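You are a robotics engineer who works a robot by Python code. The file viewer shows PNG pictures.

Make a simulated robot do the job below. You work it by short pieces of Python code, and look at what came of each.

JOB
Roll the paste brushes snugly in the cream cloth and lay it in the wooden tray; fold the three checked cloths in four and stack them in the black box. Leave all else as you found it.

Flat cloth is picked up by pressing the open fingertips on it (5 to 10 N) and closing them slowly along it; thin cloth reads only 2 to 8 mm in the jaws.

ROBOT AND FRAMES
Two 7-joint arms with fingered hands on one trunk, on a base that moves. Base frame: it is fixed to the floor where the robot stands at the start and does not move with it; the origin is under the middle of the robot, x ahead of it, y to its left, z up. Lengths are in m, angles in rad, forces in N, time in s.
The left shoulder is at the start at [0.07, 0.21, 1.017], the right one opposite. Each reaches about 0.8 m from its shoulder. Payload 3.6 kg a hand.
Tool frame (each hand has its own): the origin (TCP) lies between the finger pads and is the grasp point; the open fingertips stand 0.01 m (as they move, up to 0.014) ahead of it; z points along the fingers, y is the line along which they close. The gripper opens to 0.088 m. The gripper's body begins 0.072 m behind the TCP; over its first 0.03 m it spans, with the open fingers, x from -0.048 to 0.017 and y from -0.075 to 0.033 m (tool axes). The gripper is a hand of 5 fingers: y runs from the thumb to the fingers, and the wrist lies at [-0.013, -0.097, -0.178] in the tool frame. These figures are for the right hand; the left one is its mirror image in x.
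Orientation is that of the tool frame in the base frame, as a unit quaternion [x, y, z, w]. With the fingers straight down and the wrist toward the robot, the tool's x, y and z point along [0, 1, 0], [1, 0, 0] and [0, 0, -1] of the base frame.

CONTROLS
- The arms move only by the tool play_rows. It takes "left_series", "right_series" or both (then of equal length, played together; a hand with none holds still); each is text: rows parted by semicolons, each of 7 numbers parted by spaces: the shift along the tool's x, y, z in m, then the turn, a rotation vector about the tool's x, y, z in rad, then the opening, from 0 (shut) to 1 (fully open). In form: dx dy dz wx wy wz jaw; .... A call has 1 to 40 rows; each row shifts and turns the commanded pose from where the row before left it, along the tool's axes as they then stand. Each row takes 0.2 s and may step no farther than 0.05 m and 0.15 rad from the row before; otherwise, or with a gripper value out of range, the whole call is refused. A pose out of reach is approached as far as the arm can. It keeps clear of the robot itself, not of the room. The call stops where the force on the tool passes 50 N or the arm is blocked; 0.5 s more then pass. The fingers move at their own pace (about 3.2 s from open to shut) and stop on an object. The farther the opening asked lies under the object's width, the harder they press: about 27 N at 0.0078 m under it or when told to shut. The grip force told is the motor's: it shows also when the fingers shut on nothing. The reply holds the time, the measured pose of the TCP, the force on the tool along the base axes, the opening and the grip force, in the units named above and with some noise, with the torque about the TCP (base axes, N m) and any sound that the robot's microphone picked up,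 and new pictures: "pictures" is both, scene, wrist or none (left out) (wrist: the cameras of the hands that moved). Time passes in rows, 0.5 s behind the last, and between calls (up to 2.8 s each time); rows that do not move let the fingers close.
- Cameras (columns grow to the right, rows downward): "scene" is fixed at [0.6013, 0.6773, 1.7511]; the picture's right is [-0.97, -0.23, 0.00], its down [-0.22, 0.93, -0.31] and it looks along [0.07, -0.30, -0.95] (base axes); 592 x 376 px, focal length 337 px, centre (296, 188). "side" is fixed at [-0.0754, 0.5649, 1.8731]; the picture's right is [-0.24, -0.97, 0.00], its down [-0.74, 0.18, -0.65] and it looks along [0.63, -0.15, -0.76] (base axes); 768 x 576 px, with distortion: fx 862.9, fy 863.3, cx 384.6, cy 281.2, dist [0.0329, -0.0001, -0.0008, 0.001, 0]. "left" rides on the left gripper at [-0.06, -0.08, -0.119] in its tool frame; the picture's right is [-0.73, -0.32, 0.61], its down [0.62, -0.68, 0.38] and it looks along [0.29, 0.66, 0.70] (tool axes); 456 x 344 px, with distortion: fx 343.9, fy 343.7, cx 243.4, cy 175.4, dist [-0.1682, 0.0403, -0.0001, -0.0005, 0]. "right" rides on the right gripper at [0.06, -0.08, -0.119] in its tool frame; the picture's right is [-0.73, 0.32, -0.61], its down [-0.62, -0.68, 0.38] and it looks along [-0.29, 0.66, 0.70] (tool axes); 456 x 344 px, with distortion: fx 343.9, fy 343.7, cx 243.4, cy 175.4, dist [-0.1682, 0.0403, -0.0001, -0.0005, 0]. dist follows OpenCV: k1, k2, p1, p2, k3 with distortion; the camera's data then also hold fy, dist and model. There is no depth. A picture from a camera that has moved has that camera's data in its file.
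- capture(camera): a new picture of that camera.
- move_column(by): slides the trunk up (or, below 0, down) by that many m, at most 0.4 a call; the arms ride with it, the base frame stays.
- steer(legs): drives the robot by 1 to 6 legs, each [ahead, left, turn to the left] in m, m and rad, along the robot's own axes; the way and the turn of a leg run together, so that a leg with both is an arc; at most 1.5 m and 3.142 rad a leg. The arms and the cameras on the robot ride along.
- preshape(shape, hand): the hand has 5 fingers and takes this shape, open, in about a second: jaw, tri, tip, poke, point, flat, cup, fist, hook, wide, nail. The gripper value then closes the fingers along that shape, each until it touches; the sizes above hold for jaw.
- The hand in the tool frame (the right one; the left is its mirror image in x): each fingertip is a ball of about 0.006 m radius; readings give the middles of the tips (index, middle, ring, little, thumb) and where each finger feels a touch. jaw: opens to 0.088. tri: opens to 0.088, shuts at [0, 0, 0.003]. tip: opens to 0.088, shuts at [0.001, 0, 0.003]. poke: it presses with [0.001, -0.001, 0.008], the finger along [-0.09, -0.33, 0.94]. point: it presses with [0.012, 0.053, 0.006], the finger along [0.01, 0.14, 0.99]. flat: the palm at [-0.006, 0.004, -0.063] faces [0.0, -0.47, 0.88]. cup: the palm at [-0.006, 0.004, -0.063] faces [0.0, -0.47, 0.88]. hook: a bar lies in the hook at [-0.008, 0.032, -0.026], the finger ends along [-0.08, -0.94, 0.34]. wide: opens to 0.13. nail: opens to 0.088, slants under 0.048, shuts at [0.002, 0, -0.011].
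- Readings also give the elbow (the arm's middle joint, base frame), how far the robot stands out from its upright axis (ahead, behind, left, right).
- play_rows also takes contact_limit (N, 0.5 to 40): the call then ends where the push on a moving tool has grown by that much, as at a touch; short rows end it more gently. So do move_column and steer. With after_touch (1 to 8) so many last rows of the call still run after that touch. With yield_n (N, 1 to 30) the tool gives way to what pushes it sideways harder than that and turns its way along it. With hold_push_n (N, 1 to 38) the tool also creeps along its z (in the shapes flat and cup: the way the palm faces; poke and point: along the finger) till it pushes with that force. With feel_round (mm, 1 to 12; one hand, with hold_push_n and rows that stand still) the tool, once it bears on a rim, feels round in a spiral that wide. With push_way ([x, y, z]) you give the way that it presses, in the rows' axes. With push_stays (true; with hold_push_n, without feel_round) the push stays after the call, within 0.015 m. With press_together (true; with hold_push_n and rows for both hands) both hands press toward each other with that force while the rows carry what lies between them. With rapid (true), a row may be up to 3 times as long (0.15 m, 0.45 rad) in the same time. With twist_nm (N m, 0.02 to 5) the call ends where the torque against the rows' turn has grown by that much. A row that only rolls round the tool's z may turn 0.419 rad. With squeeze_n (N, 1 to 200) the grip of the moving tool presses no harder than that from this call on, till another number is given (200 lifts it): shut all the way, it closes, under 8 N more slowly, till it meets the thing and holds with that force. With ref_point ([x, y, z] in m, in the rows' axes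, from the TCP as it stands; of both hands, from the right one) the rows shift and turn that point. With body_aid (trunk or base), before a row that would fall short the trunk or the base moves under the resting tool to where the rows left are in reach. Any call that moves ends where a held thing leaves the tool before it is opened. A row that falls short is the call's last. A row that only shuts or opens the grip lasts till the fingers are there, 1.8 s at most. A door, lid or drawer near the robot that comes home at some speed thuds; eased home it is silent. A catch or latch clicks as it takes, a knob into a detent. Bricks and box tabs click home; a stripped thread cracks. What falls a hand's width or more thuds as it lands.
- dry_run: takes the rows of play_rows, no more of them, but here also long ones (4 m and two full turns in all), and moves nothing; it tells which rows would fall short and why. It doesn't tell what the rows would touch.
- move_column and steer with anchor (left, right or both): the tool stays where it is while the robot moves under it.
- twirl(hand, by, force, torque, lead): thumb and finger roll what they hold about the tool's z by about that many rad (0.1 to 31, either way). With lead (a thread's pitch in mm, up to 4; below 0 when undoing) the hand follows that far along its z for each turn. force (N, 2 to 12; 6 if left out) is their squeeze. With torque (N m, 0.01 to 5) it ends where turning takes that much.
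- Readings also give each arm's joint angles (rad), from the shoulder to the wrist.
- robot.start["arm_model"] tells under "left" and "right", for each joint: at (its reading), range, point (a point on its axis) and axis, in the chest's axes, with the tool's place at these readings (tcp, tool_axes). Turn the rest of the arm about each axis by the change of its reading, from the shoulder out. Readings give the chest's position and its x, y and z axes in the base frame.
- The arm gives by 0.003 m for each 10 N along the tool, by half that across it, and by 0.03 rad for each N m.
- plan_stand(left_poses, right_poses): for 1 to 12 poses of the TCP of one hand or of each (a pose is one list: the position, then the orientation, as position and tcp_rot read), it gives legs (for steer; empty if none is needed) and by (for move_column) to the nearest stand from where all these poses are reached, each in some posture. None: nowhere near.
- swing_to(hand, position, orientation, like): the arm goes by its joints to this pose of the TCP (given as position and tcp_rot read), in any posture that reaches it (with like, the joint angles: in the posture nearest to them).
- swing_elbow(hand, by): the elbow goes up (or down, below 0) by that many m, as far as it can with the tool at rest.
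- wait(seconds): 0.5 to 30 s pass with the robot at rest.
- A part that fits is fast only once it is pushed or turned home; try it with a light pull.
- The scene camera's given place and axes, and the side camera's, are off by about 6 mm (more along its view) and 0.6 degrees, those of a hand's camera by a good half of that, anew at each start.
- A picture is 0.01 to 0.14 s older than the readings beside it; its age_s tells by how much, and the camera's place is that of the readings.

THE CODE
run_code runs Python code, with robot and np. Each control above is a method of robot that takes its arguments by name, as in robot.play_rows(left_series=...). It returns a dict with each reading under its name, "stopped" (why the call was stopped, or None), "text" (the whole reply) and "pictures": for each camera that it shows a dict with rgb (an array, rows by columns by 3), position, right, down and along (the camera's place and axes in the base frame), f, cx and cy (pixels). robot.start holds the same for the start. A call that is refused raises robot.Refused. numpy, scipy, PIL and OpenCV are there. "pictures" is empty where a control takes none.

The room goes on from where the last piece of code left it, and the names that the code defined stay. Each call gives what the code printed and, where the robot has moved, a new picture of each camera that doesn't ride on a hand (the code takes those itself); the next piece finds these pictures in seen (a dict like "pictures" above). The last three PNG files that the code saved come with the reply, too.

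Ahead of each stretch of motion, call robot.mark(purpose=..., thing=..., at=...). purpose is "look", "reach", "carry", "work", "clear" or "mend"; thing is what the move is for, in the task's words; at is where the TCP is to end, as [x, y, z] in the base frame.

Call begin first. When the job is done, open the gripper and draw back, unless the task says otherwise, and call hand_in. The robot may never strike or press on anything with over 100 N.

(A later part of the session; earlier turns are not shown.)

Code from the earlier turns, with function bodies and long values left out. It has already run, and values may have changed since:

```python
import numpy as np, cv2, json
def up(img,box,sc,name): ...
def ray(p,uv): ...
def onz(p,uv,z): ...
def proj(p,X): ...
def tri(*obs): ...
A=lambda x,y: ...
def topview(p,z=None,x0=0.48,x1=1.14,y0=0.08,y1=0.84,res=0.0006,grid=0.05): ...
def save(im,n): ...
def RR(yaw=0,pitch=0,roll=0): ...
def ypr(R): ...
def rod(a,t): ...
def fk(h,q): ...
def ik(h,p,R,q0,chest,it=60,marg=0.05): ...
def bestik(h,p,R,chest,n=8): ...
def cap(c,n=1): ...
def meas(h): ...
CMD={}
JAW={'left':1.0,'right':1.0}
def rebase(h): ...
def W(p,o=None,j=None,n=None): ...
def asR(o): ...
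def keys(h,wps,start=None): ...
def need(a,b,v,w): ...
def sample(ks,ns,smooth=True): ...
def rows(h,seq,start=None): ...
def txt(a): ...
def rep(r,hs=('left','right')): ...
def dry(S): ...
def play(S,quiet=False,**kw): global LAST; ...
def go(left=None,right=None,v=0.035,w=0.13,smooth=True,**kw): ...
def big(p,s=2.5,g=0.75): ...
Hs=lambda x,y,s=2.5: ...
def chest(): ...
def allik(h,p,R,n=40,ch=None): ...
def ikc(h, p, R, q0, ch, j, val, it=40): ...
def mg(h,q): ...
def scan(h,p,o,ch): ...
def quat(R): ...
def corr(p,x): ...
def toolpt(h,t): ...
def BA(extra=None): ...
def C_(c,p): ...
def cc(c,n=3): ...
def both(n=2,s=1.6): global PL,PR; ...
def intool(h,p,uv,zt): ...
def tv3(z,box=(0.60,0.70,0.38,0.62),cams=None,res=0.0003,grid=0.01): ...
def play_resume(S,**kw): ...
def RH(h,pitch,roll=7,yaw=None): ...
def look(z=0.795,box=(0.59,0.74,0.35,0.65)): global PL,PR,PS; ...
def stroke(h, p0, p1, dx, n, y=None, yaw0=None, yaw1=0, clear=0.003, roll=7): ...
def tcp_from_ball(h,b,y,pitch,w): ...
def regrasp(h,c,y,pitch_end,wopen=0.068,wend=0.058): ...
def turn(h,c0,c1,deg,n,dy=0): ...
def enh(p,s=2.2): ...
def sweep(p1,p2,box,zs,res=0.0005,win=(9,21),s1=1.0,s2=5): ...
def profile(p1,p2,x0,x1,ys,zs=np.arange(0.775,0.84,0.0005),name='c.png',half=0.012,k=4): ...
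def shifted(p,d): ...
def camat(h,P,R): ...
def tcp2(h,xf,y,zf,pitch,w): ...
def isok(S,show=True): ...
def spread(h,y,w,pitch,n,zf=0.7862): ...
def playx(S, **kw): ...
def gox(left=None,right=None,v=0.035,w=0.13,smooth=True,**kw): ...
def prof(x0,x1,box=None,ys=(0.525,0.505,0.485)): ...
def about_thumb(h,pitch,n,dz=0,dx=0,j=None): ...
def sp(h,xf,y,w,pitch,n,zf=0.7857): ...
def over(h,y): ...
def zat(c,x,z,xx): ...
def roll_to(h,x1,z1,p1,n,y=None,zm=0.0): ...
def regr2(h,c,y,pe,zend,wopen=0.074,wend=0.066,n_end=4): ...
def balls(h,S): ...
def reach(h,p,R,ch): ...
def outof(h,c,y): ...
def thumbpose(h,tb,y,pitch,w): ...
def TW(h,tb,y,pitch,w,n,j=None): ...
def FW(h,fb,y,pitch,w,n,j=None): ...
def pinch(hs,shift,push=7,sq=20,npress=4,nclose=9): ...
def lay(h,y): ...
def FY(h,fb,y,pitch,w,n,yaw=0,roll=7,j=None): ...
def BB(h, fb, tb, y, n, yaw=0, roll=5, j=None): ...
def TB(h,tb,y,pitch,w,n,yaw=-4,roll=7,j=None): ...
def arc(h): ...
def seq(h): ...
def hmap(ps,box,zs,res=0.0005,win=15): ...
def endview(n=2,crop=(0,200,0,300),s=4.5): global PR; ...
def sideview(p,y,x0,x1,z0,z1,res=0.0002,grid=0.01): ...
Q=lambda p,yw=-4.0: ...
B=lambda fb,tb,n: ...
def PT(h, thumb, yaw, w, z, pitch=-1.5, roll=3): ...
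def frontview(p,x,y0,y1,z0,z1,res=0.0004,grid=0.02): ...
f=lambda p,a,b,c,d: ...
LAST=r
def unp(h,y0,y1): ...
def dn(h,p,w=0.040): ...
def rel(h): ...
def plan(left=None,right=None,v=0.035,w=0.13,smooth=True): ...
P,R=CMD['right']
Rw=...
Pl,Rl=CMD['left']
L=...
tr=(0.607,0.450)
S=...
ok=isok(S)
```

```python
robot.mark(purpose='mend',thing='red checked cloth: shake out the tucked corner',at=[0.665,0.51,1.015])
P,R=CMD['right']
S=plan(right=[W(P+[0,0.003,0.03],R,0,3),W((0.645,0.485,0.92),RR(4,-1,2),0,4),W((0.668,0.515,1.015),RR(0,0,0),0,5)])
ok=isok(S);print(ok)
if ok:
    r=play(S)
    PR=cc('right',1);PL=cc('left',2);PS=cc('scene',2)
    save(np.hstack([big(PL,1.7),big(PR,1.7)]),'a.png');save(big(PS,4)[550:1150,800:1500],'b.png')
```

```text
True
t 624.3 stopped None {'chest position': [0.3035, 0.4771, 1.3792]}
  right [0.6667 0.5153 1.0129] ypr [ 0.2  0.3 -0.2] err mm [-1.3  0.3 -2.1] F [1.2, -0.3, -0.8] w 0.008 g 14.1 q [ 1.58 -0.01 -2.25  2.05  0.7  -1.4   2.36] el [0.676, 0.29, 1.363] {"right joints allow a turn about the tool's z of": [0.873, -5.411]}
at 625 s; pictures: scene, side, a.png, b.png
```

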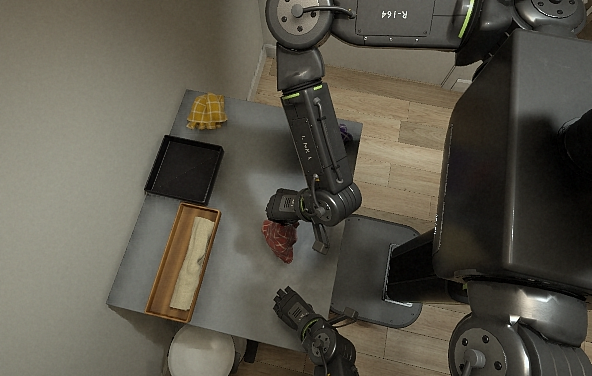

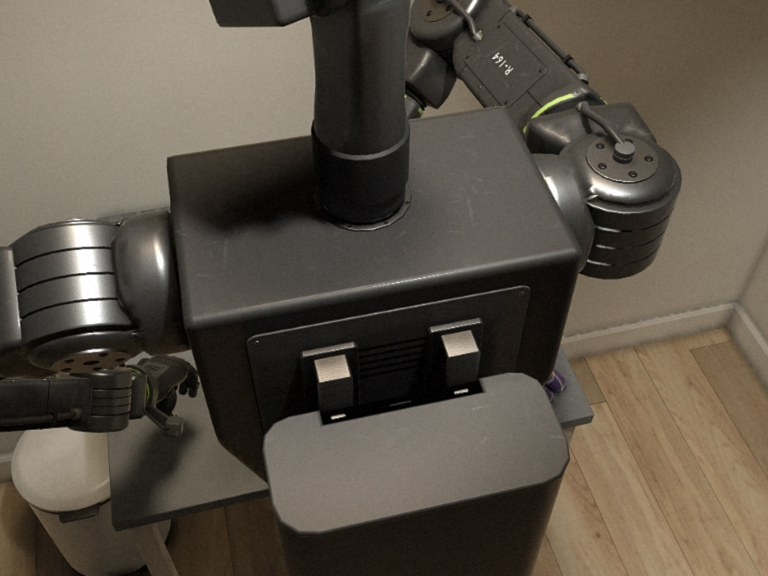

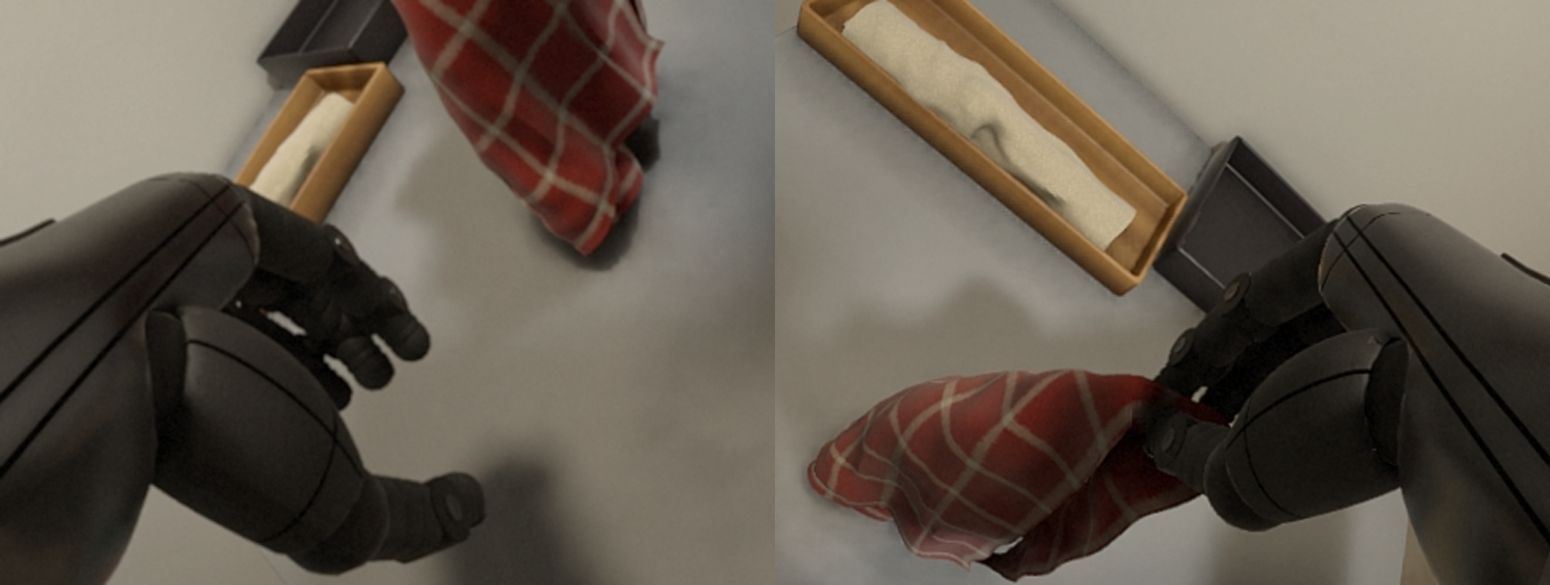

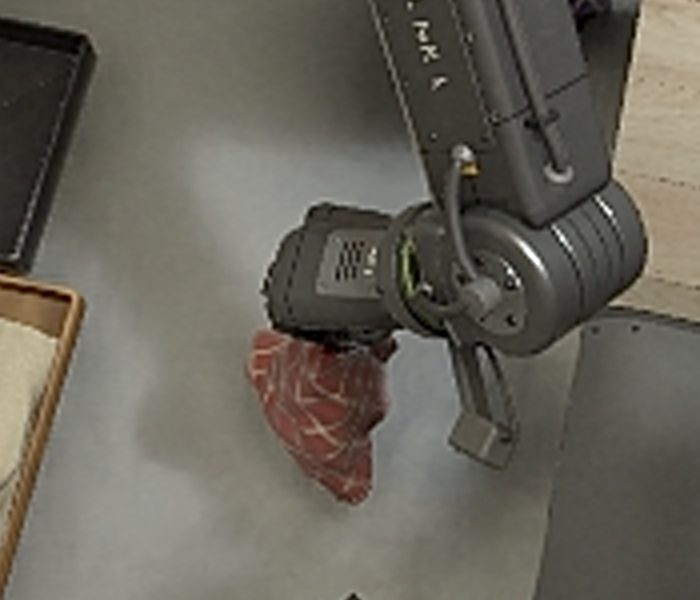

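```python
print(tri((PL,(390,24)),(PR,(113.5,332))))
print(tri((PL,(345,149)),(PR,(20,278))))
print(onz(PL,(345,149),0.783),onz(PS,((350+800)/4,(503+550)/4),0.783))
def zoom(p,a,b,c,d,s=4,g=0.5): return cv2.resize(np.clip(255*(p['rgb'][a:b,c:d]/255.)**g,0,255).astype('u1'),None,fx=s,fy=s,interpolation=cv2.INTER_CUBIC)
PR=cc('right',4);PL=cc('left',4)
save(np.hstack([zoom(PL,0,170,220,420),zoom(PR,174,344,0,280)]),'a.png')
```

```text
(array([0.6419, 0.4919, 0.8206]), np.float64(0.0024881895346113765))
(array([0.6452, 0.5847, 0.7893]), np.float64(0.0008557487449587284))
[0.6502 0.5827 0.783 ] [0.6471 0.5862 0.783 ]
at 625 s; pictures: a.png
```

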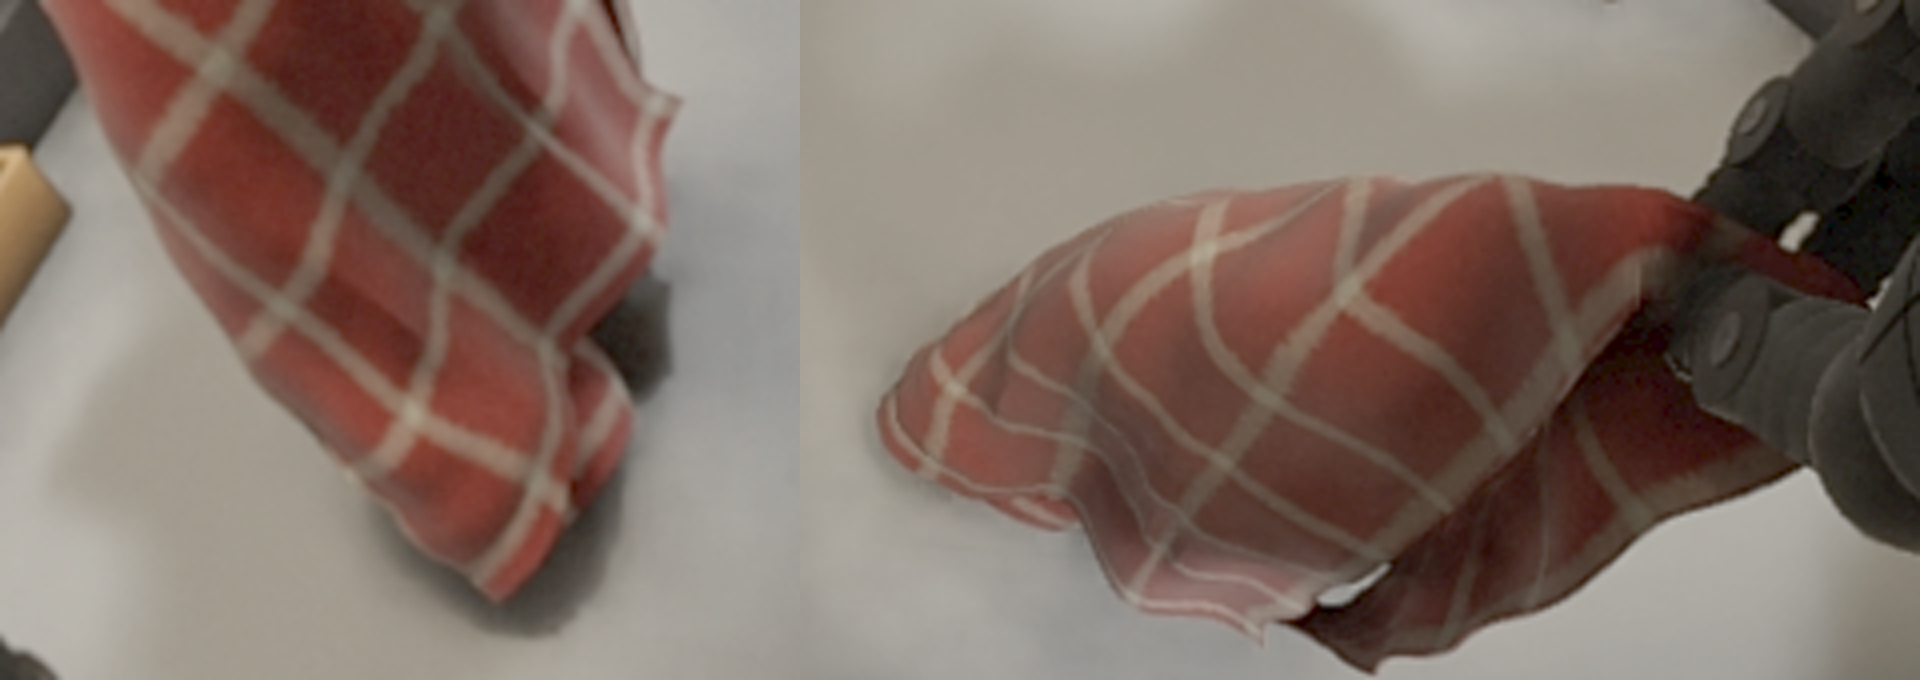

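```python
rebase('right')
robot.mark(purpose='mend',thing='red checked cloth: lay the hem out',at=[0.745,0.335,0.815])
S=plan(right=[W((0.685,0.470,0.975),RR(8,0,2),0,3),W((0.715,0.400,0.890),RR(16,0,6),0,4),W((0.745,0.335,0.815),RR(20,0,10),0,4)],
       left=[W((0.605,0.67,0.885),RR(-22,-4,-2),None,3),W((0.615,0.63,0.878),RR(-8,-3,-2),None,4),W((0.630,0.575,0.868),RR(8,-3,-2),0.030/0.088,4)])
ok=isok(S);print(ok)
if ok:
    r=play(S)
    PR=cc('right',2);PL=cc('left',2);PS=cc('scene',2)
    save(np.hstack([big(PL,1.7),big(PR,1.7)]),'a.png')
    save(np.hstack([topview(p,0.790,0.56,0.86,0.32,0.62,0.0006,0.02) for p in (PL,PR,PS)]),'b.png')
```

```text
True
t 628.4 stopped None {'chest position': [0.3035, 0.4749, 1.3817]}
  left [0.63   0.5747 0.8689] ypr [ 8.2 -2.9 -1.9] err mm [-0.  -0.3  0.9] F [0.0, -0.2, -0.3] w 0.0311 g 0.2 q [ 0.28  0.65 -1.41  1.94 -0.33 -1.33  1.68] el [0.45, 0.847, 1.132] {"left joints allow a turn about the tool's z of": [1.92, -0.873]}
  right [0.7452 0.3346 0.8146] ypr [19.8 -0.1 10. ] err mm [ 0.2 -0.4 -0.4] F [0.5, 0.3, 0.1] w 0.008 g 13.9 q [ 0.97  0.62 -2.1   1.41 -0.23 -0.39  2.02] el [0.579, 0.106, 1.221] {"right joints allow a turn about the tool's z of": [2.618, -1.571]}
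at 628 s; pictures: scene, side, a.png, b.png
```

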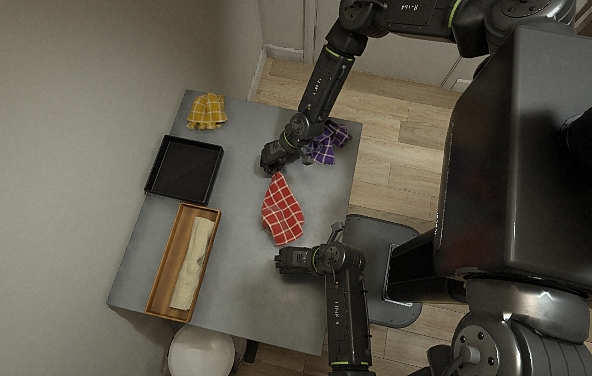

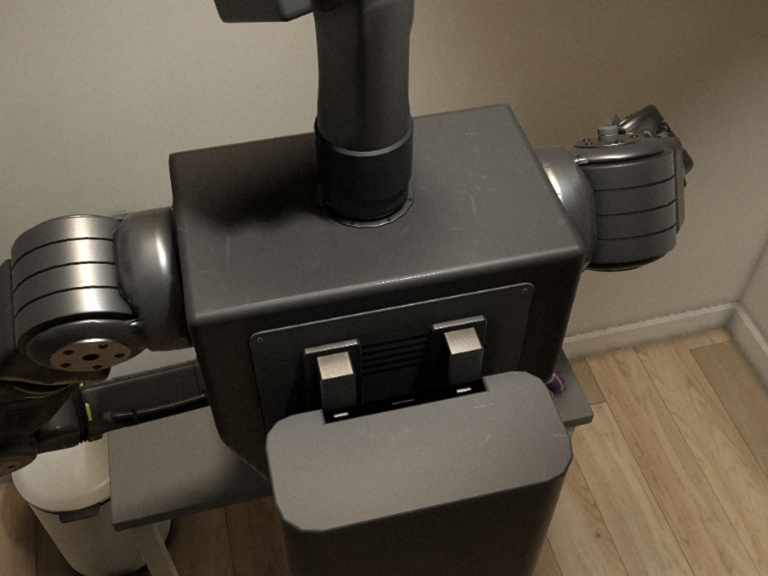

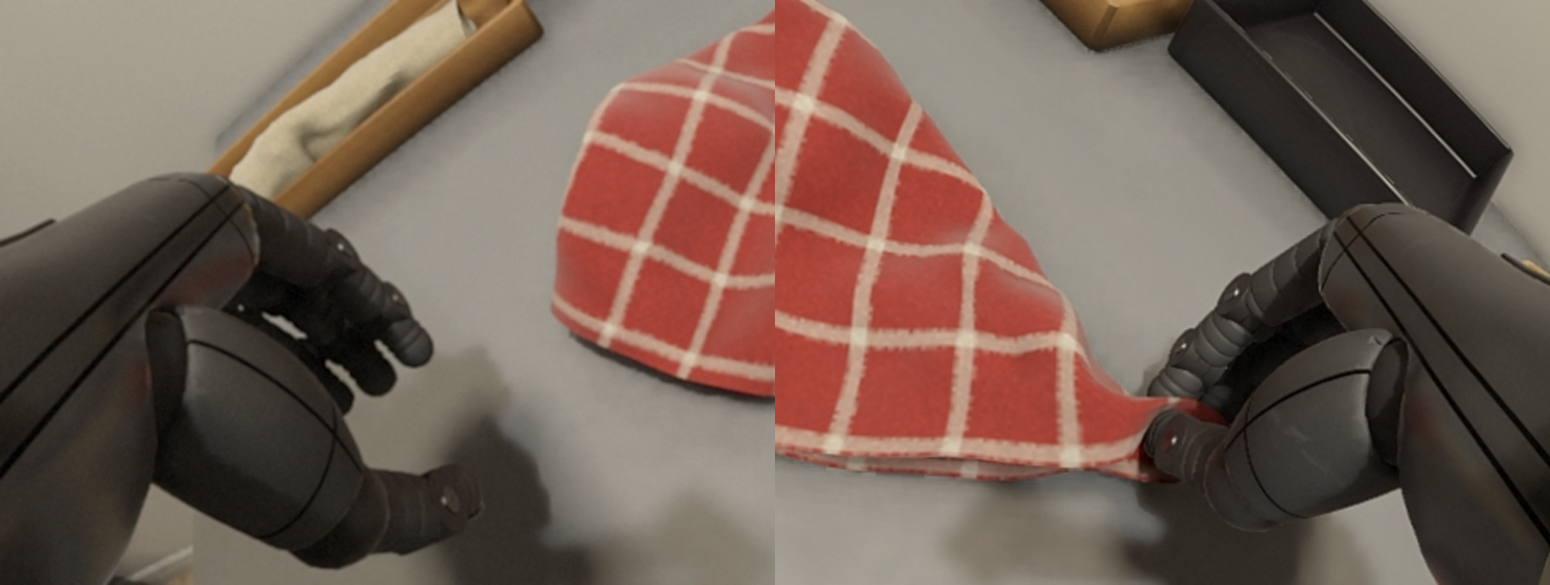

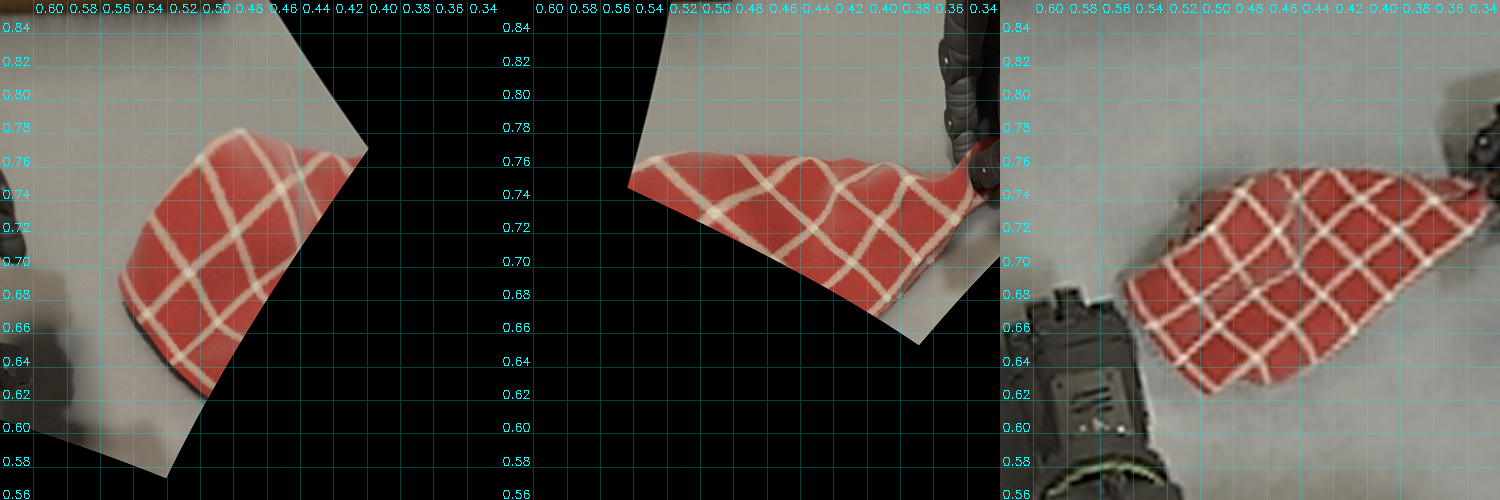

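```python
robot.mark(purpose='mend',thing='red checked cloth, left corner',at=[0.660,0.498,0.791])
S=plan(left=[W((0.630,0.535,0.862),RR(22,-2,-2),0.030/0.088,3),W(*PT('left',(0.622,0.490),34,0.030,0.845),3)],right=[W((0.745,0.335,0.813),RR(29,0,10),0,3),W((0.745,0.335,0.812),RR(38,0,10),0,3)])
ok=isok(S);print(ok)
if ok:
    r=play(S)
    PR=cc('right',2);PL=cc('left',2);PS=cc('scene',2)
    save(np.hstack([big(PL,1.7),big(PR,1.7)]),'a.png')
    save(np.hstack([topview(p,0.788,0.59,0.73,0.40,0.56,0.0003,0.01) for p in (PL,PR,PS)]),'b.png')
```

```text
True
t 630.5 stopped None {'chest position': [0.3032, 0.4742, 1.381]}
  left [0.6391 0.5016 0.8451] ypr [34.1 -1.5 -2.7] err mm [-0.6 -0.5  0.1] F [0.0, 0.0, -0.3] w 0.0311 g 0.0 q [-0.1   0.08 -0.88  1.61 -0.7  -1.41  1.58] el [0.361, 0.687, 1.073] {"left joints allow a turn about the tool's z of": [2.269, -0.175]}
  right [0.7444 0.3335 0.8119] ypr [37.6 -0.  10.1] err mm [-0.6 -1.5 -0.1] F [0.9, 0.1, -0.8] w 0.008 g 13.9 q [ 0.99  0.61 -2.1   1.3  -0.38 -0.09  1.94] el [0.582, 0.108, 1.222] {"right joints allow a turn about the tool's z of": [2.793, -1.222]}
at 630 s; pictures: scene, side, a.png, b.png
```

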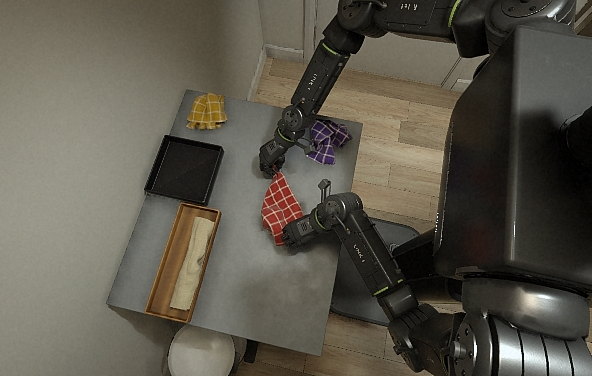

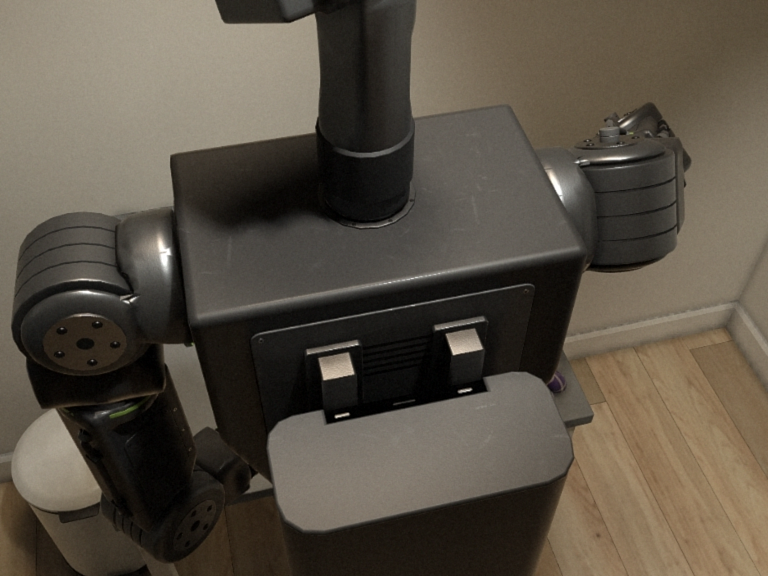

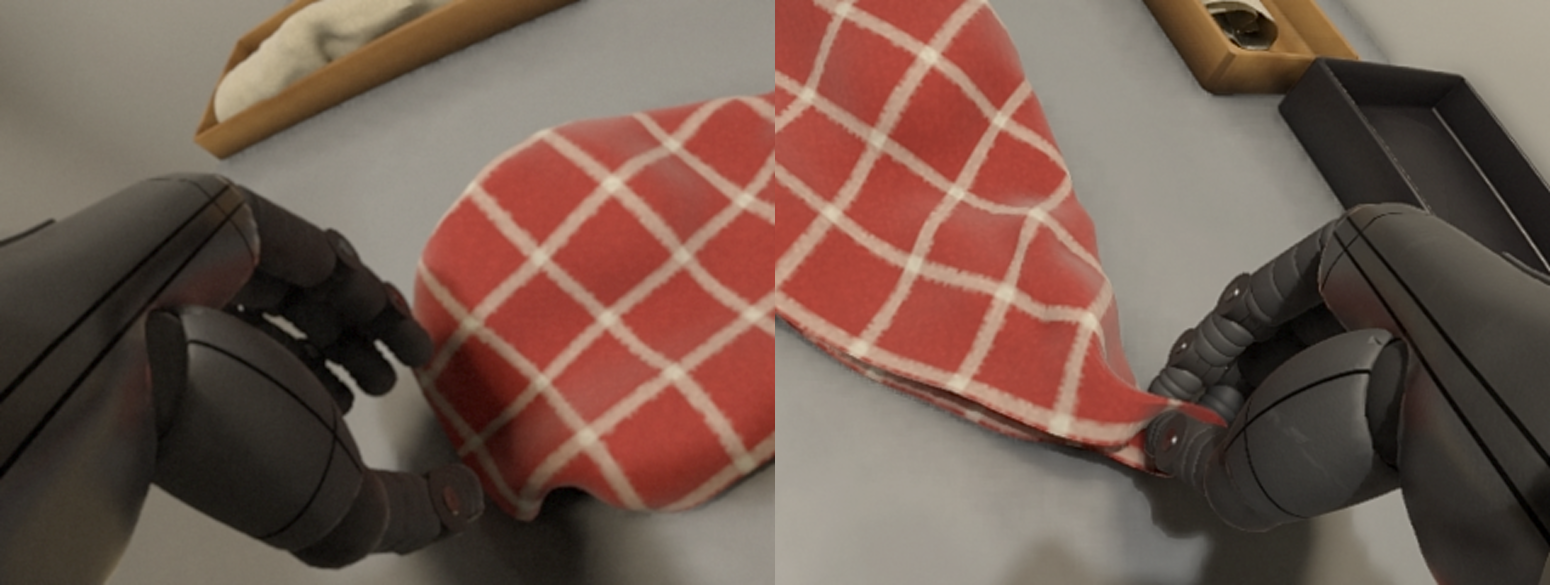

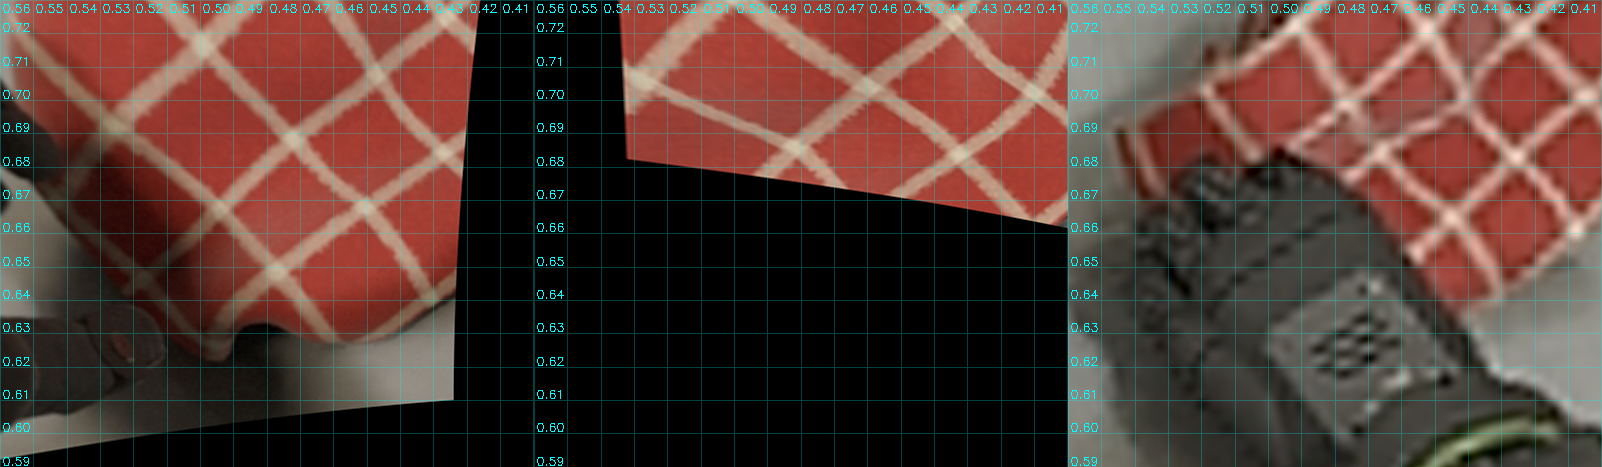

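```python
tl=(0.6425,0.4885)
S=plan(left=[W(*PT('left',tl,39,0.028,0.820),3),W(*PT('left',tl,39,0.028,0.7945),3)])
ok=isok(S);print(ok)
if ok:
    r=play(S)
    PL0=cc('left',1)
    r=pinch(['left'],{'left':-0.005},push=6,sq=14,npress=4,nclose=7)
    PL=cc('left',1)
    save(np.hstack([big(PL0,1.7),big(PL,1.7)]),'a.png')
```

```text
True
t 632.1 stopped None {'chest position': [0.3035, 0.4738, 1.3814]}
  left [0.6579 0.501  0.7949] ypr [39.  -1.4 -2.5] err mm [-0.4 -0.5  0.4] F [0.1, -0.3, 0.1] w 0.029 g 0.1 q [-0.04 -0.02 -0.81  1.31 -0.74 -1.29  1.72] el [0.381, 0.656, 1.075] {"left joints allow a turn about the tool's z of": [2.443, -0.175]}
t 636.0 stopped None {'chest position': [0.303, 0.474, 1.3814]}
  left [0.6552 0.4981 0.7899] ypr [39.1 -1.6 -2.5] err mm [0. 0. 0.] F [0.8, 1.3, 4.4] w 0.009 g 14.0 q [-0.04 -0.04 -0.82  1.28 -0.76 -1.28  1.74] el [0.381, 0.653, 1.075] {"left joints allow a turn about the tool's z of": [2.443, -0.175]}
at 636 s; pictures: scene, side, a.png
```

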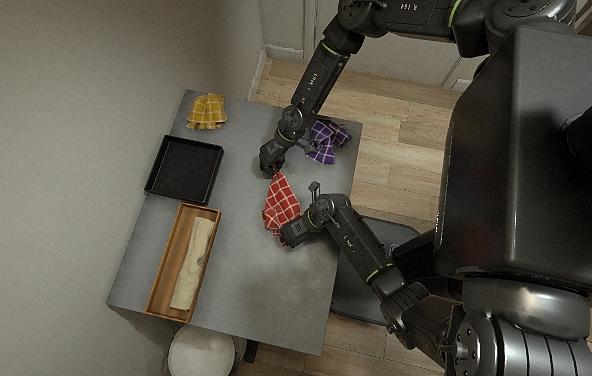

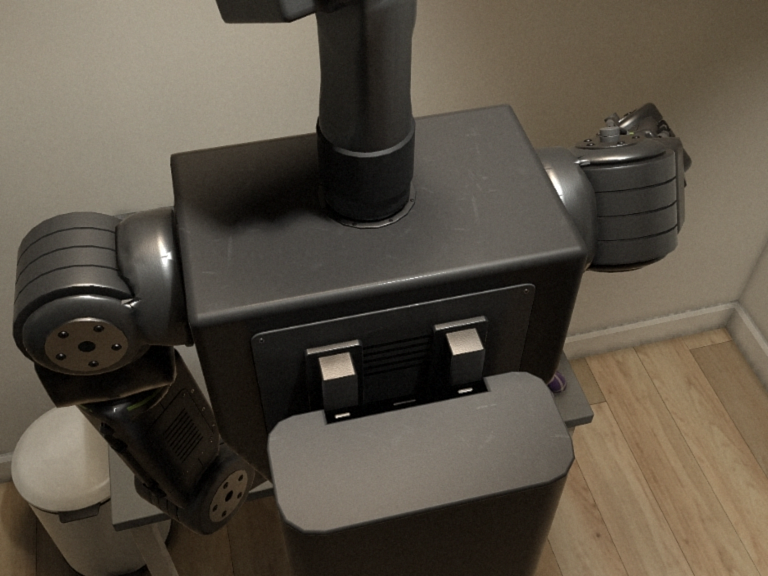

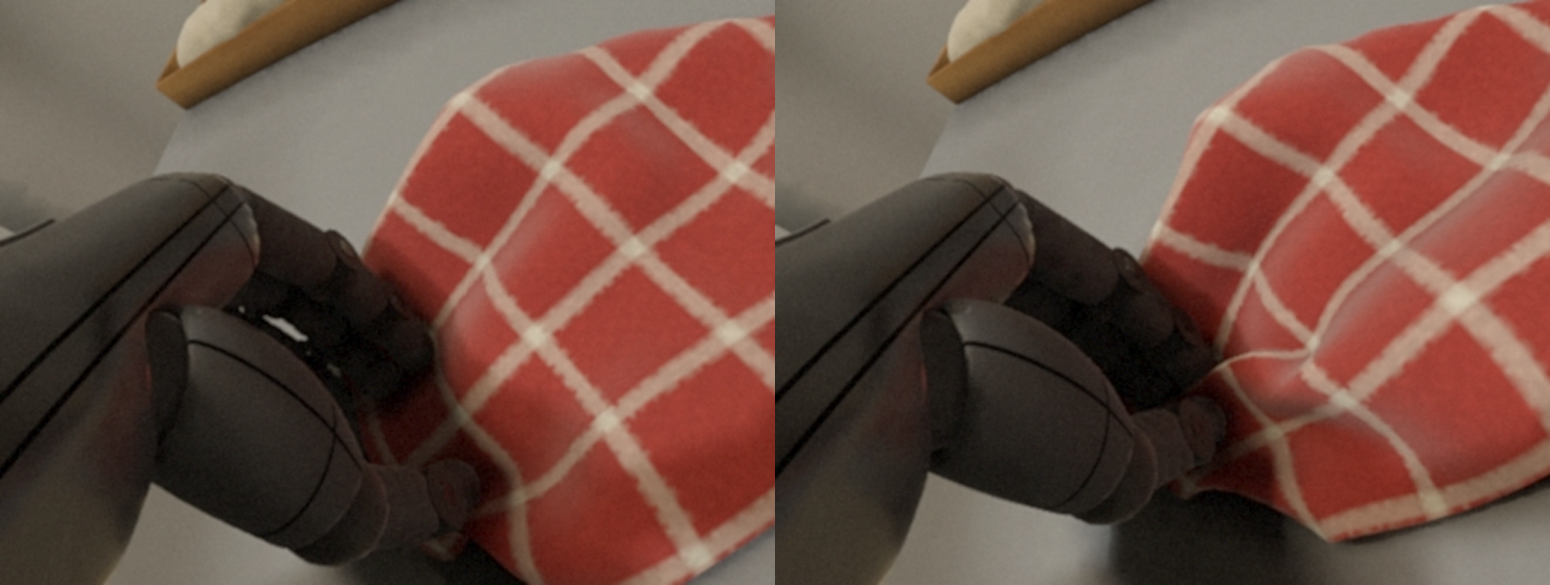

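```python
print(CMD,JAW)
print(LAST['text'][:1500])
p=cc('side',1); save(big(p,1),'a.png')
```

```text
{'left': (array([0.6552, 0.4981, 0.7899]), array([[-0.6292,  0.7757,  0.0495],
       [ 0.776 ,  0.6305, -0.0169],
       [-0.0443,  0.0278, -0.9986]])), 'right': (array([0.745, 0.335, 0.812]), array([[-0.6063,  0.788 , -0.1069],
       [ 0.776 ,  0.6157,  0.1368],
       [ 0.1736, -0.    , -0.9848]]))} {'left': 0, 'right': np.float64(0.0)}
time: 636.0
left_position: [0.6552, 0.4981, 0.7899]
left_tcp_rot: [0.43, 0.903, 0.003, 0.026]
left_ft_force: [0.8, 1.3, 4.4]
left_moment: [-0.01, -0.03, 0.0]
left_width: 0.009
left_grip_force: 14.0
left_shape: jaw
left_fingertips: [[-0.0055, 0.0084, 0.0016], [0.0087, 0.0081, 0.002], [0.0227, 0.0064, 0.0004], [0.0345, 0.0072, -0.0101], [-0.0007, -0.0027, 0.0001]]
left_joint angles: [-0.035, -0.035, -0.817, 1.281, -0.759, -1.278, 1.744]
left_elbow: [0.381, 0.653, 1.075]
right_position: [0.7443, 0.3334, 0.8119]
right_tcp_rot: [0.441, 0.893, 0.039, -0.079]
right_ft_force: [0.8, 0.1, -0.4]
right_moment: [0.02, 0.09, 0.09]
right_width: 0.008
right_grip_force: 13.7
right_shape: jaw
right_fingertips: [[0.0049, 0.0077, 0.0022], [-0.0103, 0.009, 0.0021], [-0.023, 0.0047, -0.0004], [-0.036, 0.0062, -0.0097], [0.0014, -0.0029, 0.0]]
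right_joint angles: [0.984, 0.609, -2.094, 1.3, -0.382, -0.093, 1.936]
right_elbow: [0.582, 0.108, 1.222]
left joints allow a turn about the tool's z of: [2.443, -0.175]
trunk travel left (down, up): [-0.917, 0.023]
robot x, y, heading: [0.3029, 0.4748, -0.009]
stands out: [0.5, 0.27, 0.27, 0.44]
chest position: [0.303, 0.474, 1.3814]
chest axes: [[1.0, -0.0053, -0.0016], [0.0053, 1.0, 0.0008], [0.0016, -0.0008, 1.0]]
at 636 s; pictures: a.png
```

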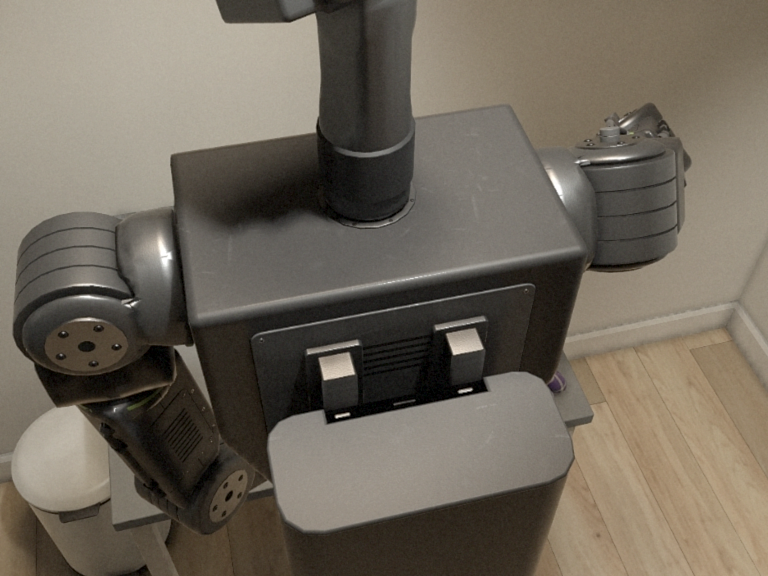

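```python
ps=cc('scene',2);pl=cc('left',2);pr=cc('right',2)
save(big(ps,2),'a.png');save(big(pl,2),'b.png');save(big(pr,2),'c.png')
```

```text
at 636 s; pictures: a.png, b.png, c.png
```

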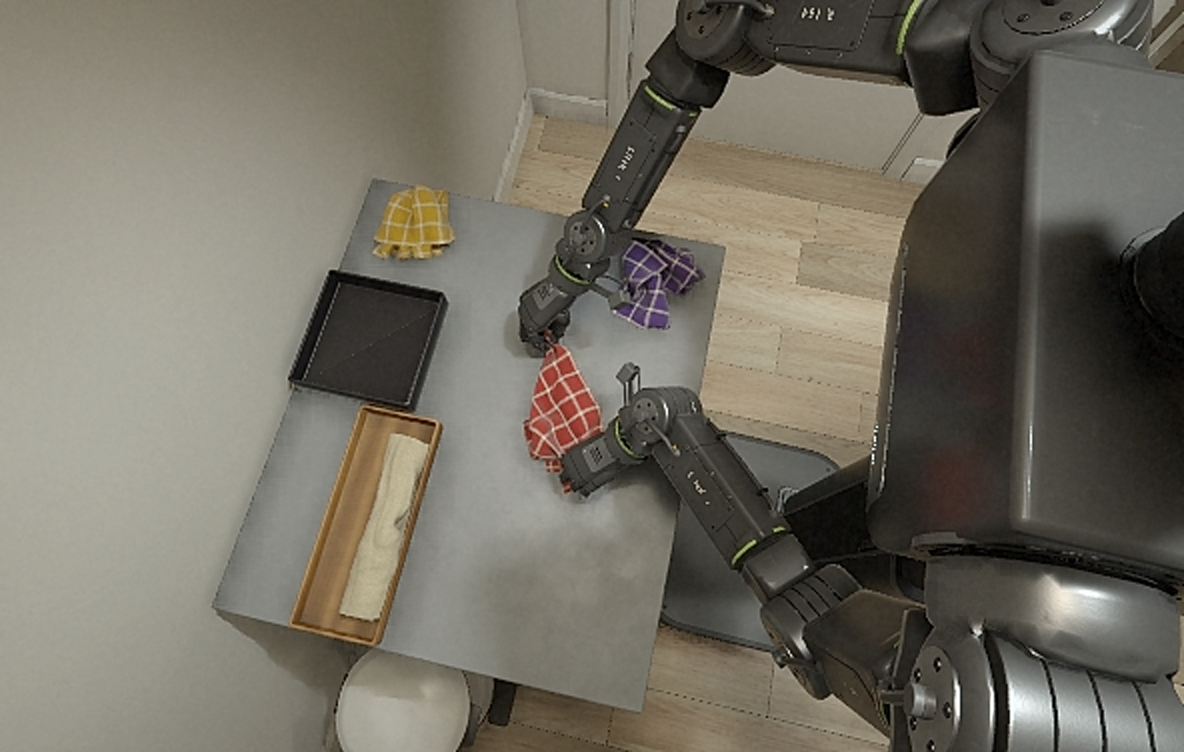

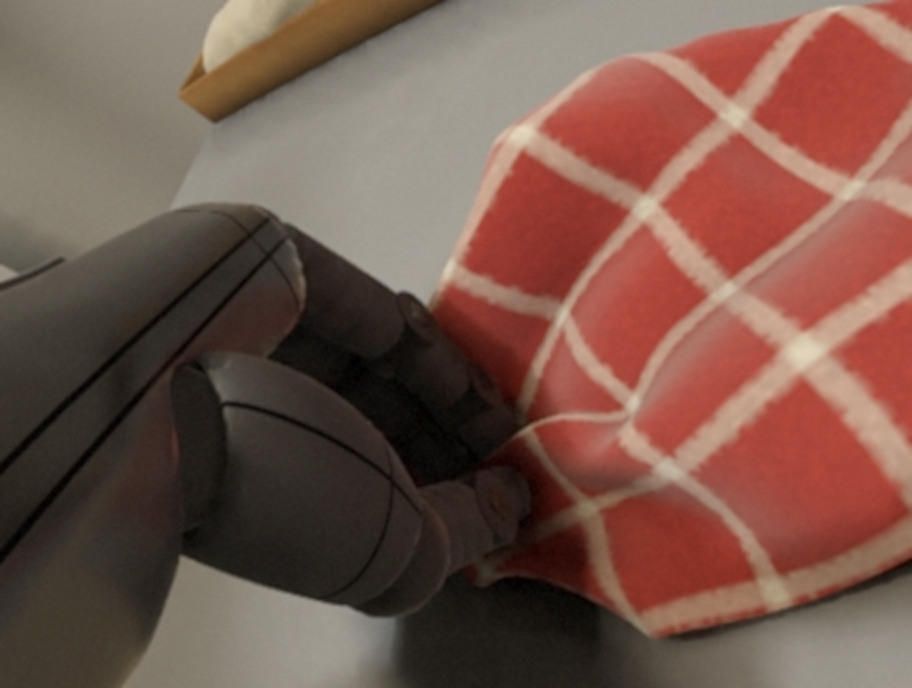

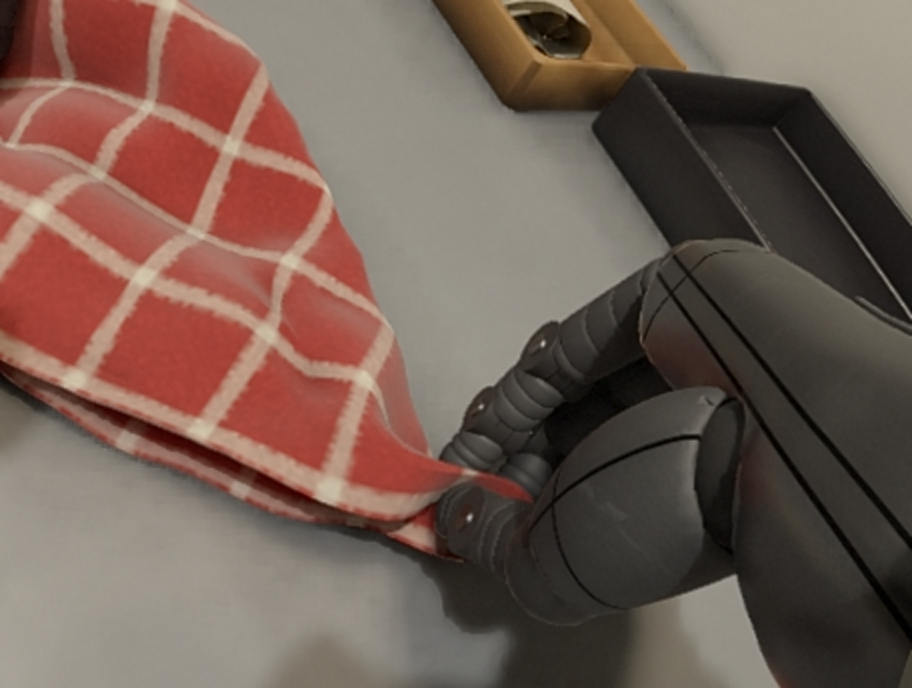

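```python
robot.mark(purpose='work',thing='red checked cloth: lift and spread it',at=[0.80,0.45,1.01])
S=plan(left=[W([0.657,0.499,0.812],RH('left',0,3,38),0,3),W([0.70,0.522,0.89],RH('left',0,4,22),0,4),W([0.80,0.545,1.012],RH('left',-2,4,0),0,6)],
       right=[W([0.745,0.336,0.824],RH('right',0,9,37),0,3),W([0.76,0.345,0.90],RH('right',0,6,22),0,4),W([0.80,0.355,1.012],RH('right',-2,4,0),0,6)])
print([round(np.linalg.norm(a[0]-b[0]),3) for a,b in zip(S['left'],S['right'])])
if isok(S):
    r=play(S)
    PL,PR,PS=cc('left',1),cc('right',1),cc('scene',1)
    save(np.hstack([big(PL,1.7),big(PR,1.7)]),'a.png');save(zoom(PS,100,300,170,400,4,0.75),'b.png')
```

```text
[np.float64(0.187), np.float64(0.186), np.float64(0.186), np.float64(0.185), np.float64(0.186), np.float64(0.187), np.float64(0.187), np.float64(0.187), np.float64(0.187), np.float64(0.187), np.float64(0.188), np.float64(0.189), np.float64(0.19)]
t 639.4 stopped None {'chest position': [0.3044, 0.4747, 1.3812]}
  left [0.7988 0.5458 1.0099] ypr [ 0.2 -2.1 -4.1] err mm [-1.2  0.8 -2.1] F [0.0, -0.3, -0.2] w 0.005 g 14.3 q [ 0.3   0.3  -0.65  1.91  0.03 -1.39  0.75] el [0.482, 0.758, 1.103] {"left joints allow a turn about the tool's z of": [3.142, 0.0]}
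  right [0.7993 0.3537 1.012 ] ypr [-0.3 -1.9  4.2] err mm [-0.7 -1.3  0. ] F [0.6, -0.2, -0.4] w 0.008 g 13.7 q [ 1.47  0.67 -2.12  1.95  0.43 -1.    1.85] el [0.621, 0.091, 1.341] {"right joints allow a turn about the tool's z of": [2.094, -6.283]}
at 641 s; pictures: scene, side, a.png, b.png
```

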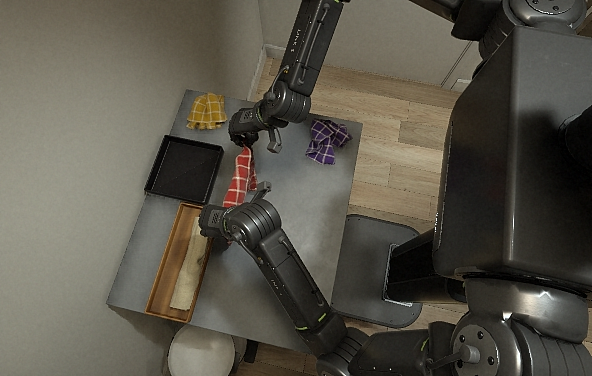

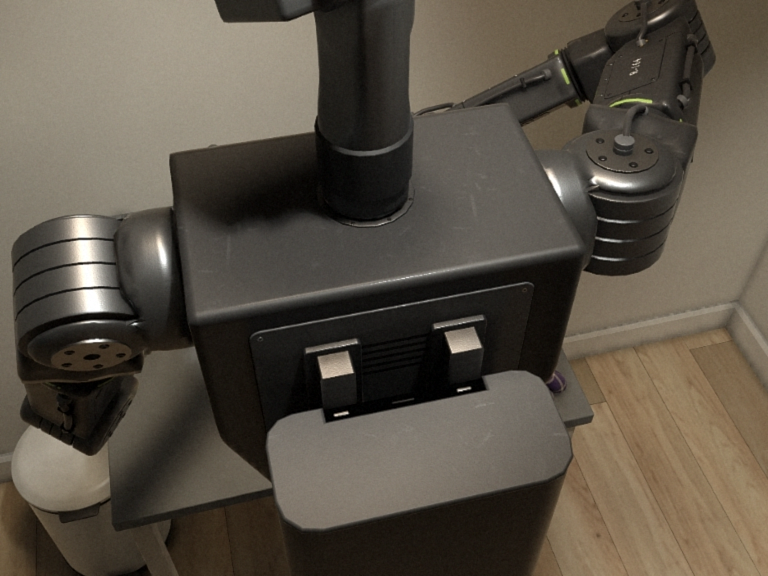

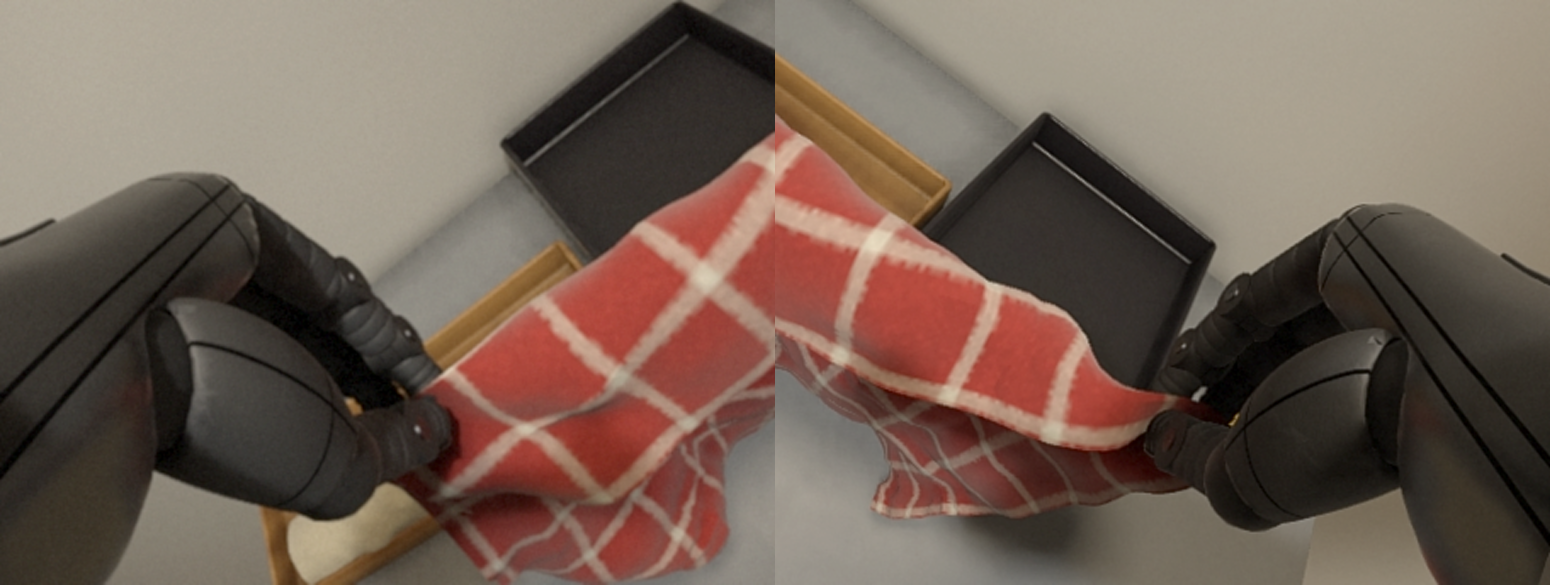

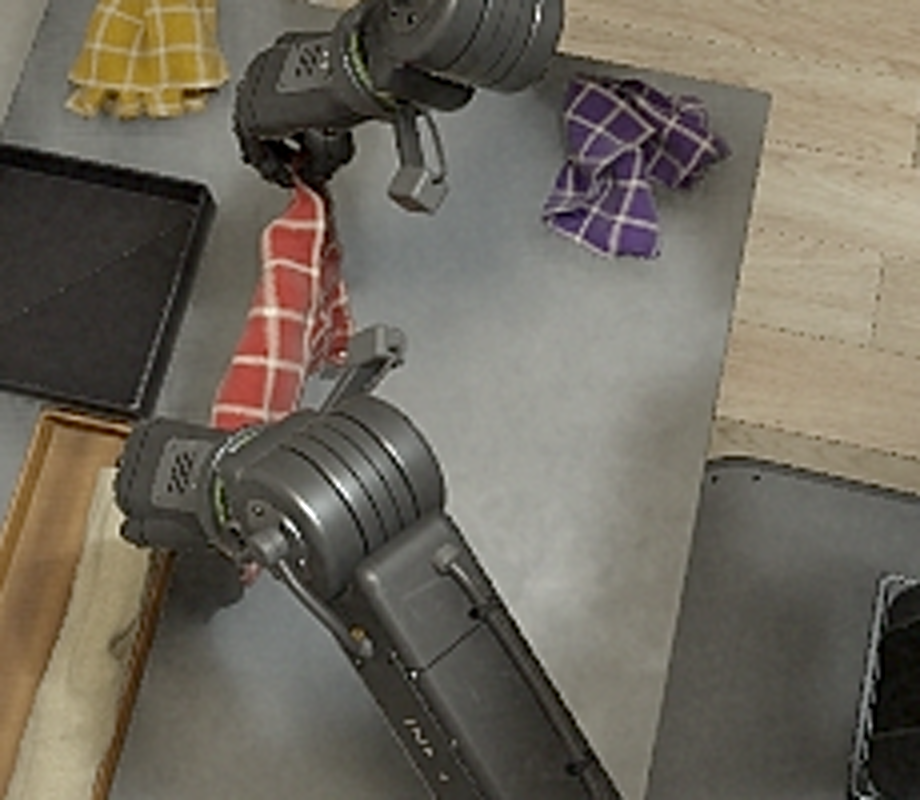

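```python
PL,PR=cc('left',3),cc('right',3)
save(np.hstack([frontview(PL,0.80,0.28,0.62,0.76,1.06,0.0005),frontview(PR,0.80,0.28,0.62,0.76,1.06,0.0005)]),'a.png')
save(big(PL,2.5,0.6),'b.png');save(big(PR,2.5,0.6),'c.png')
```

```text
at 641 s; pictures: a.png, b.png, c.png
```

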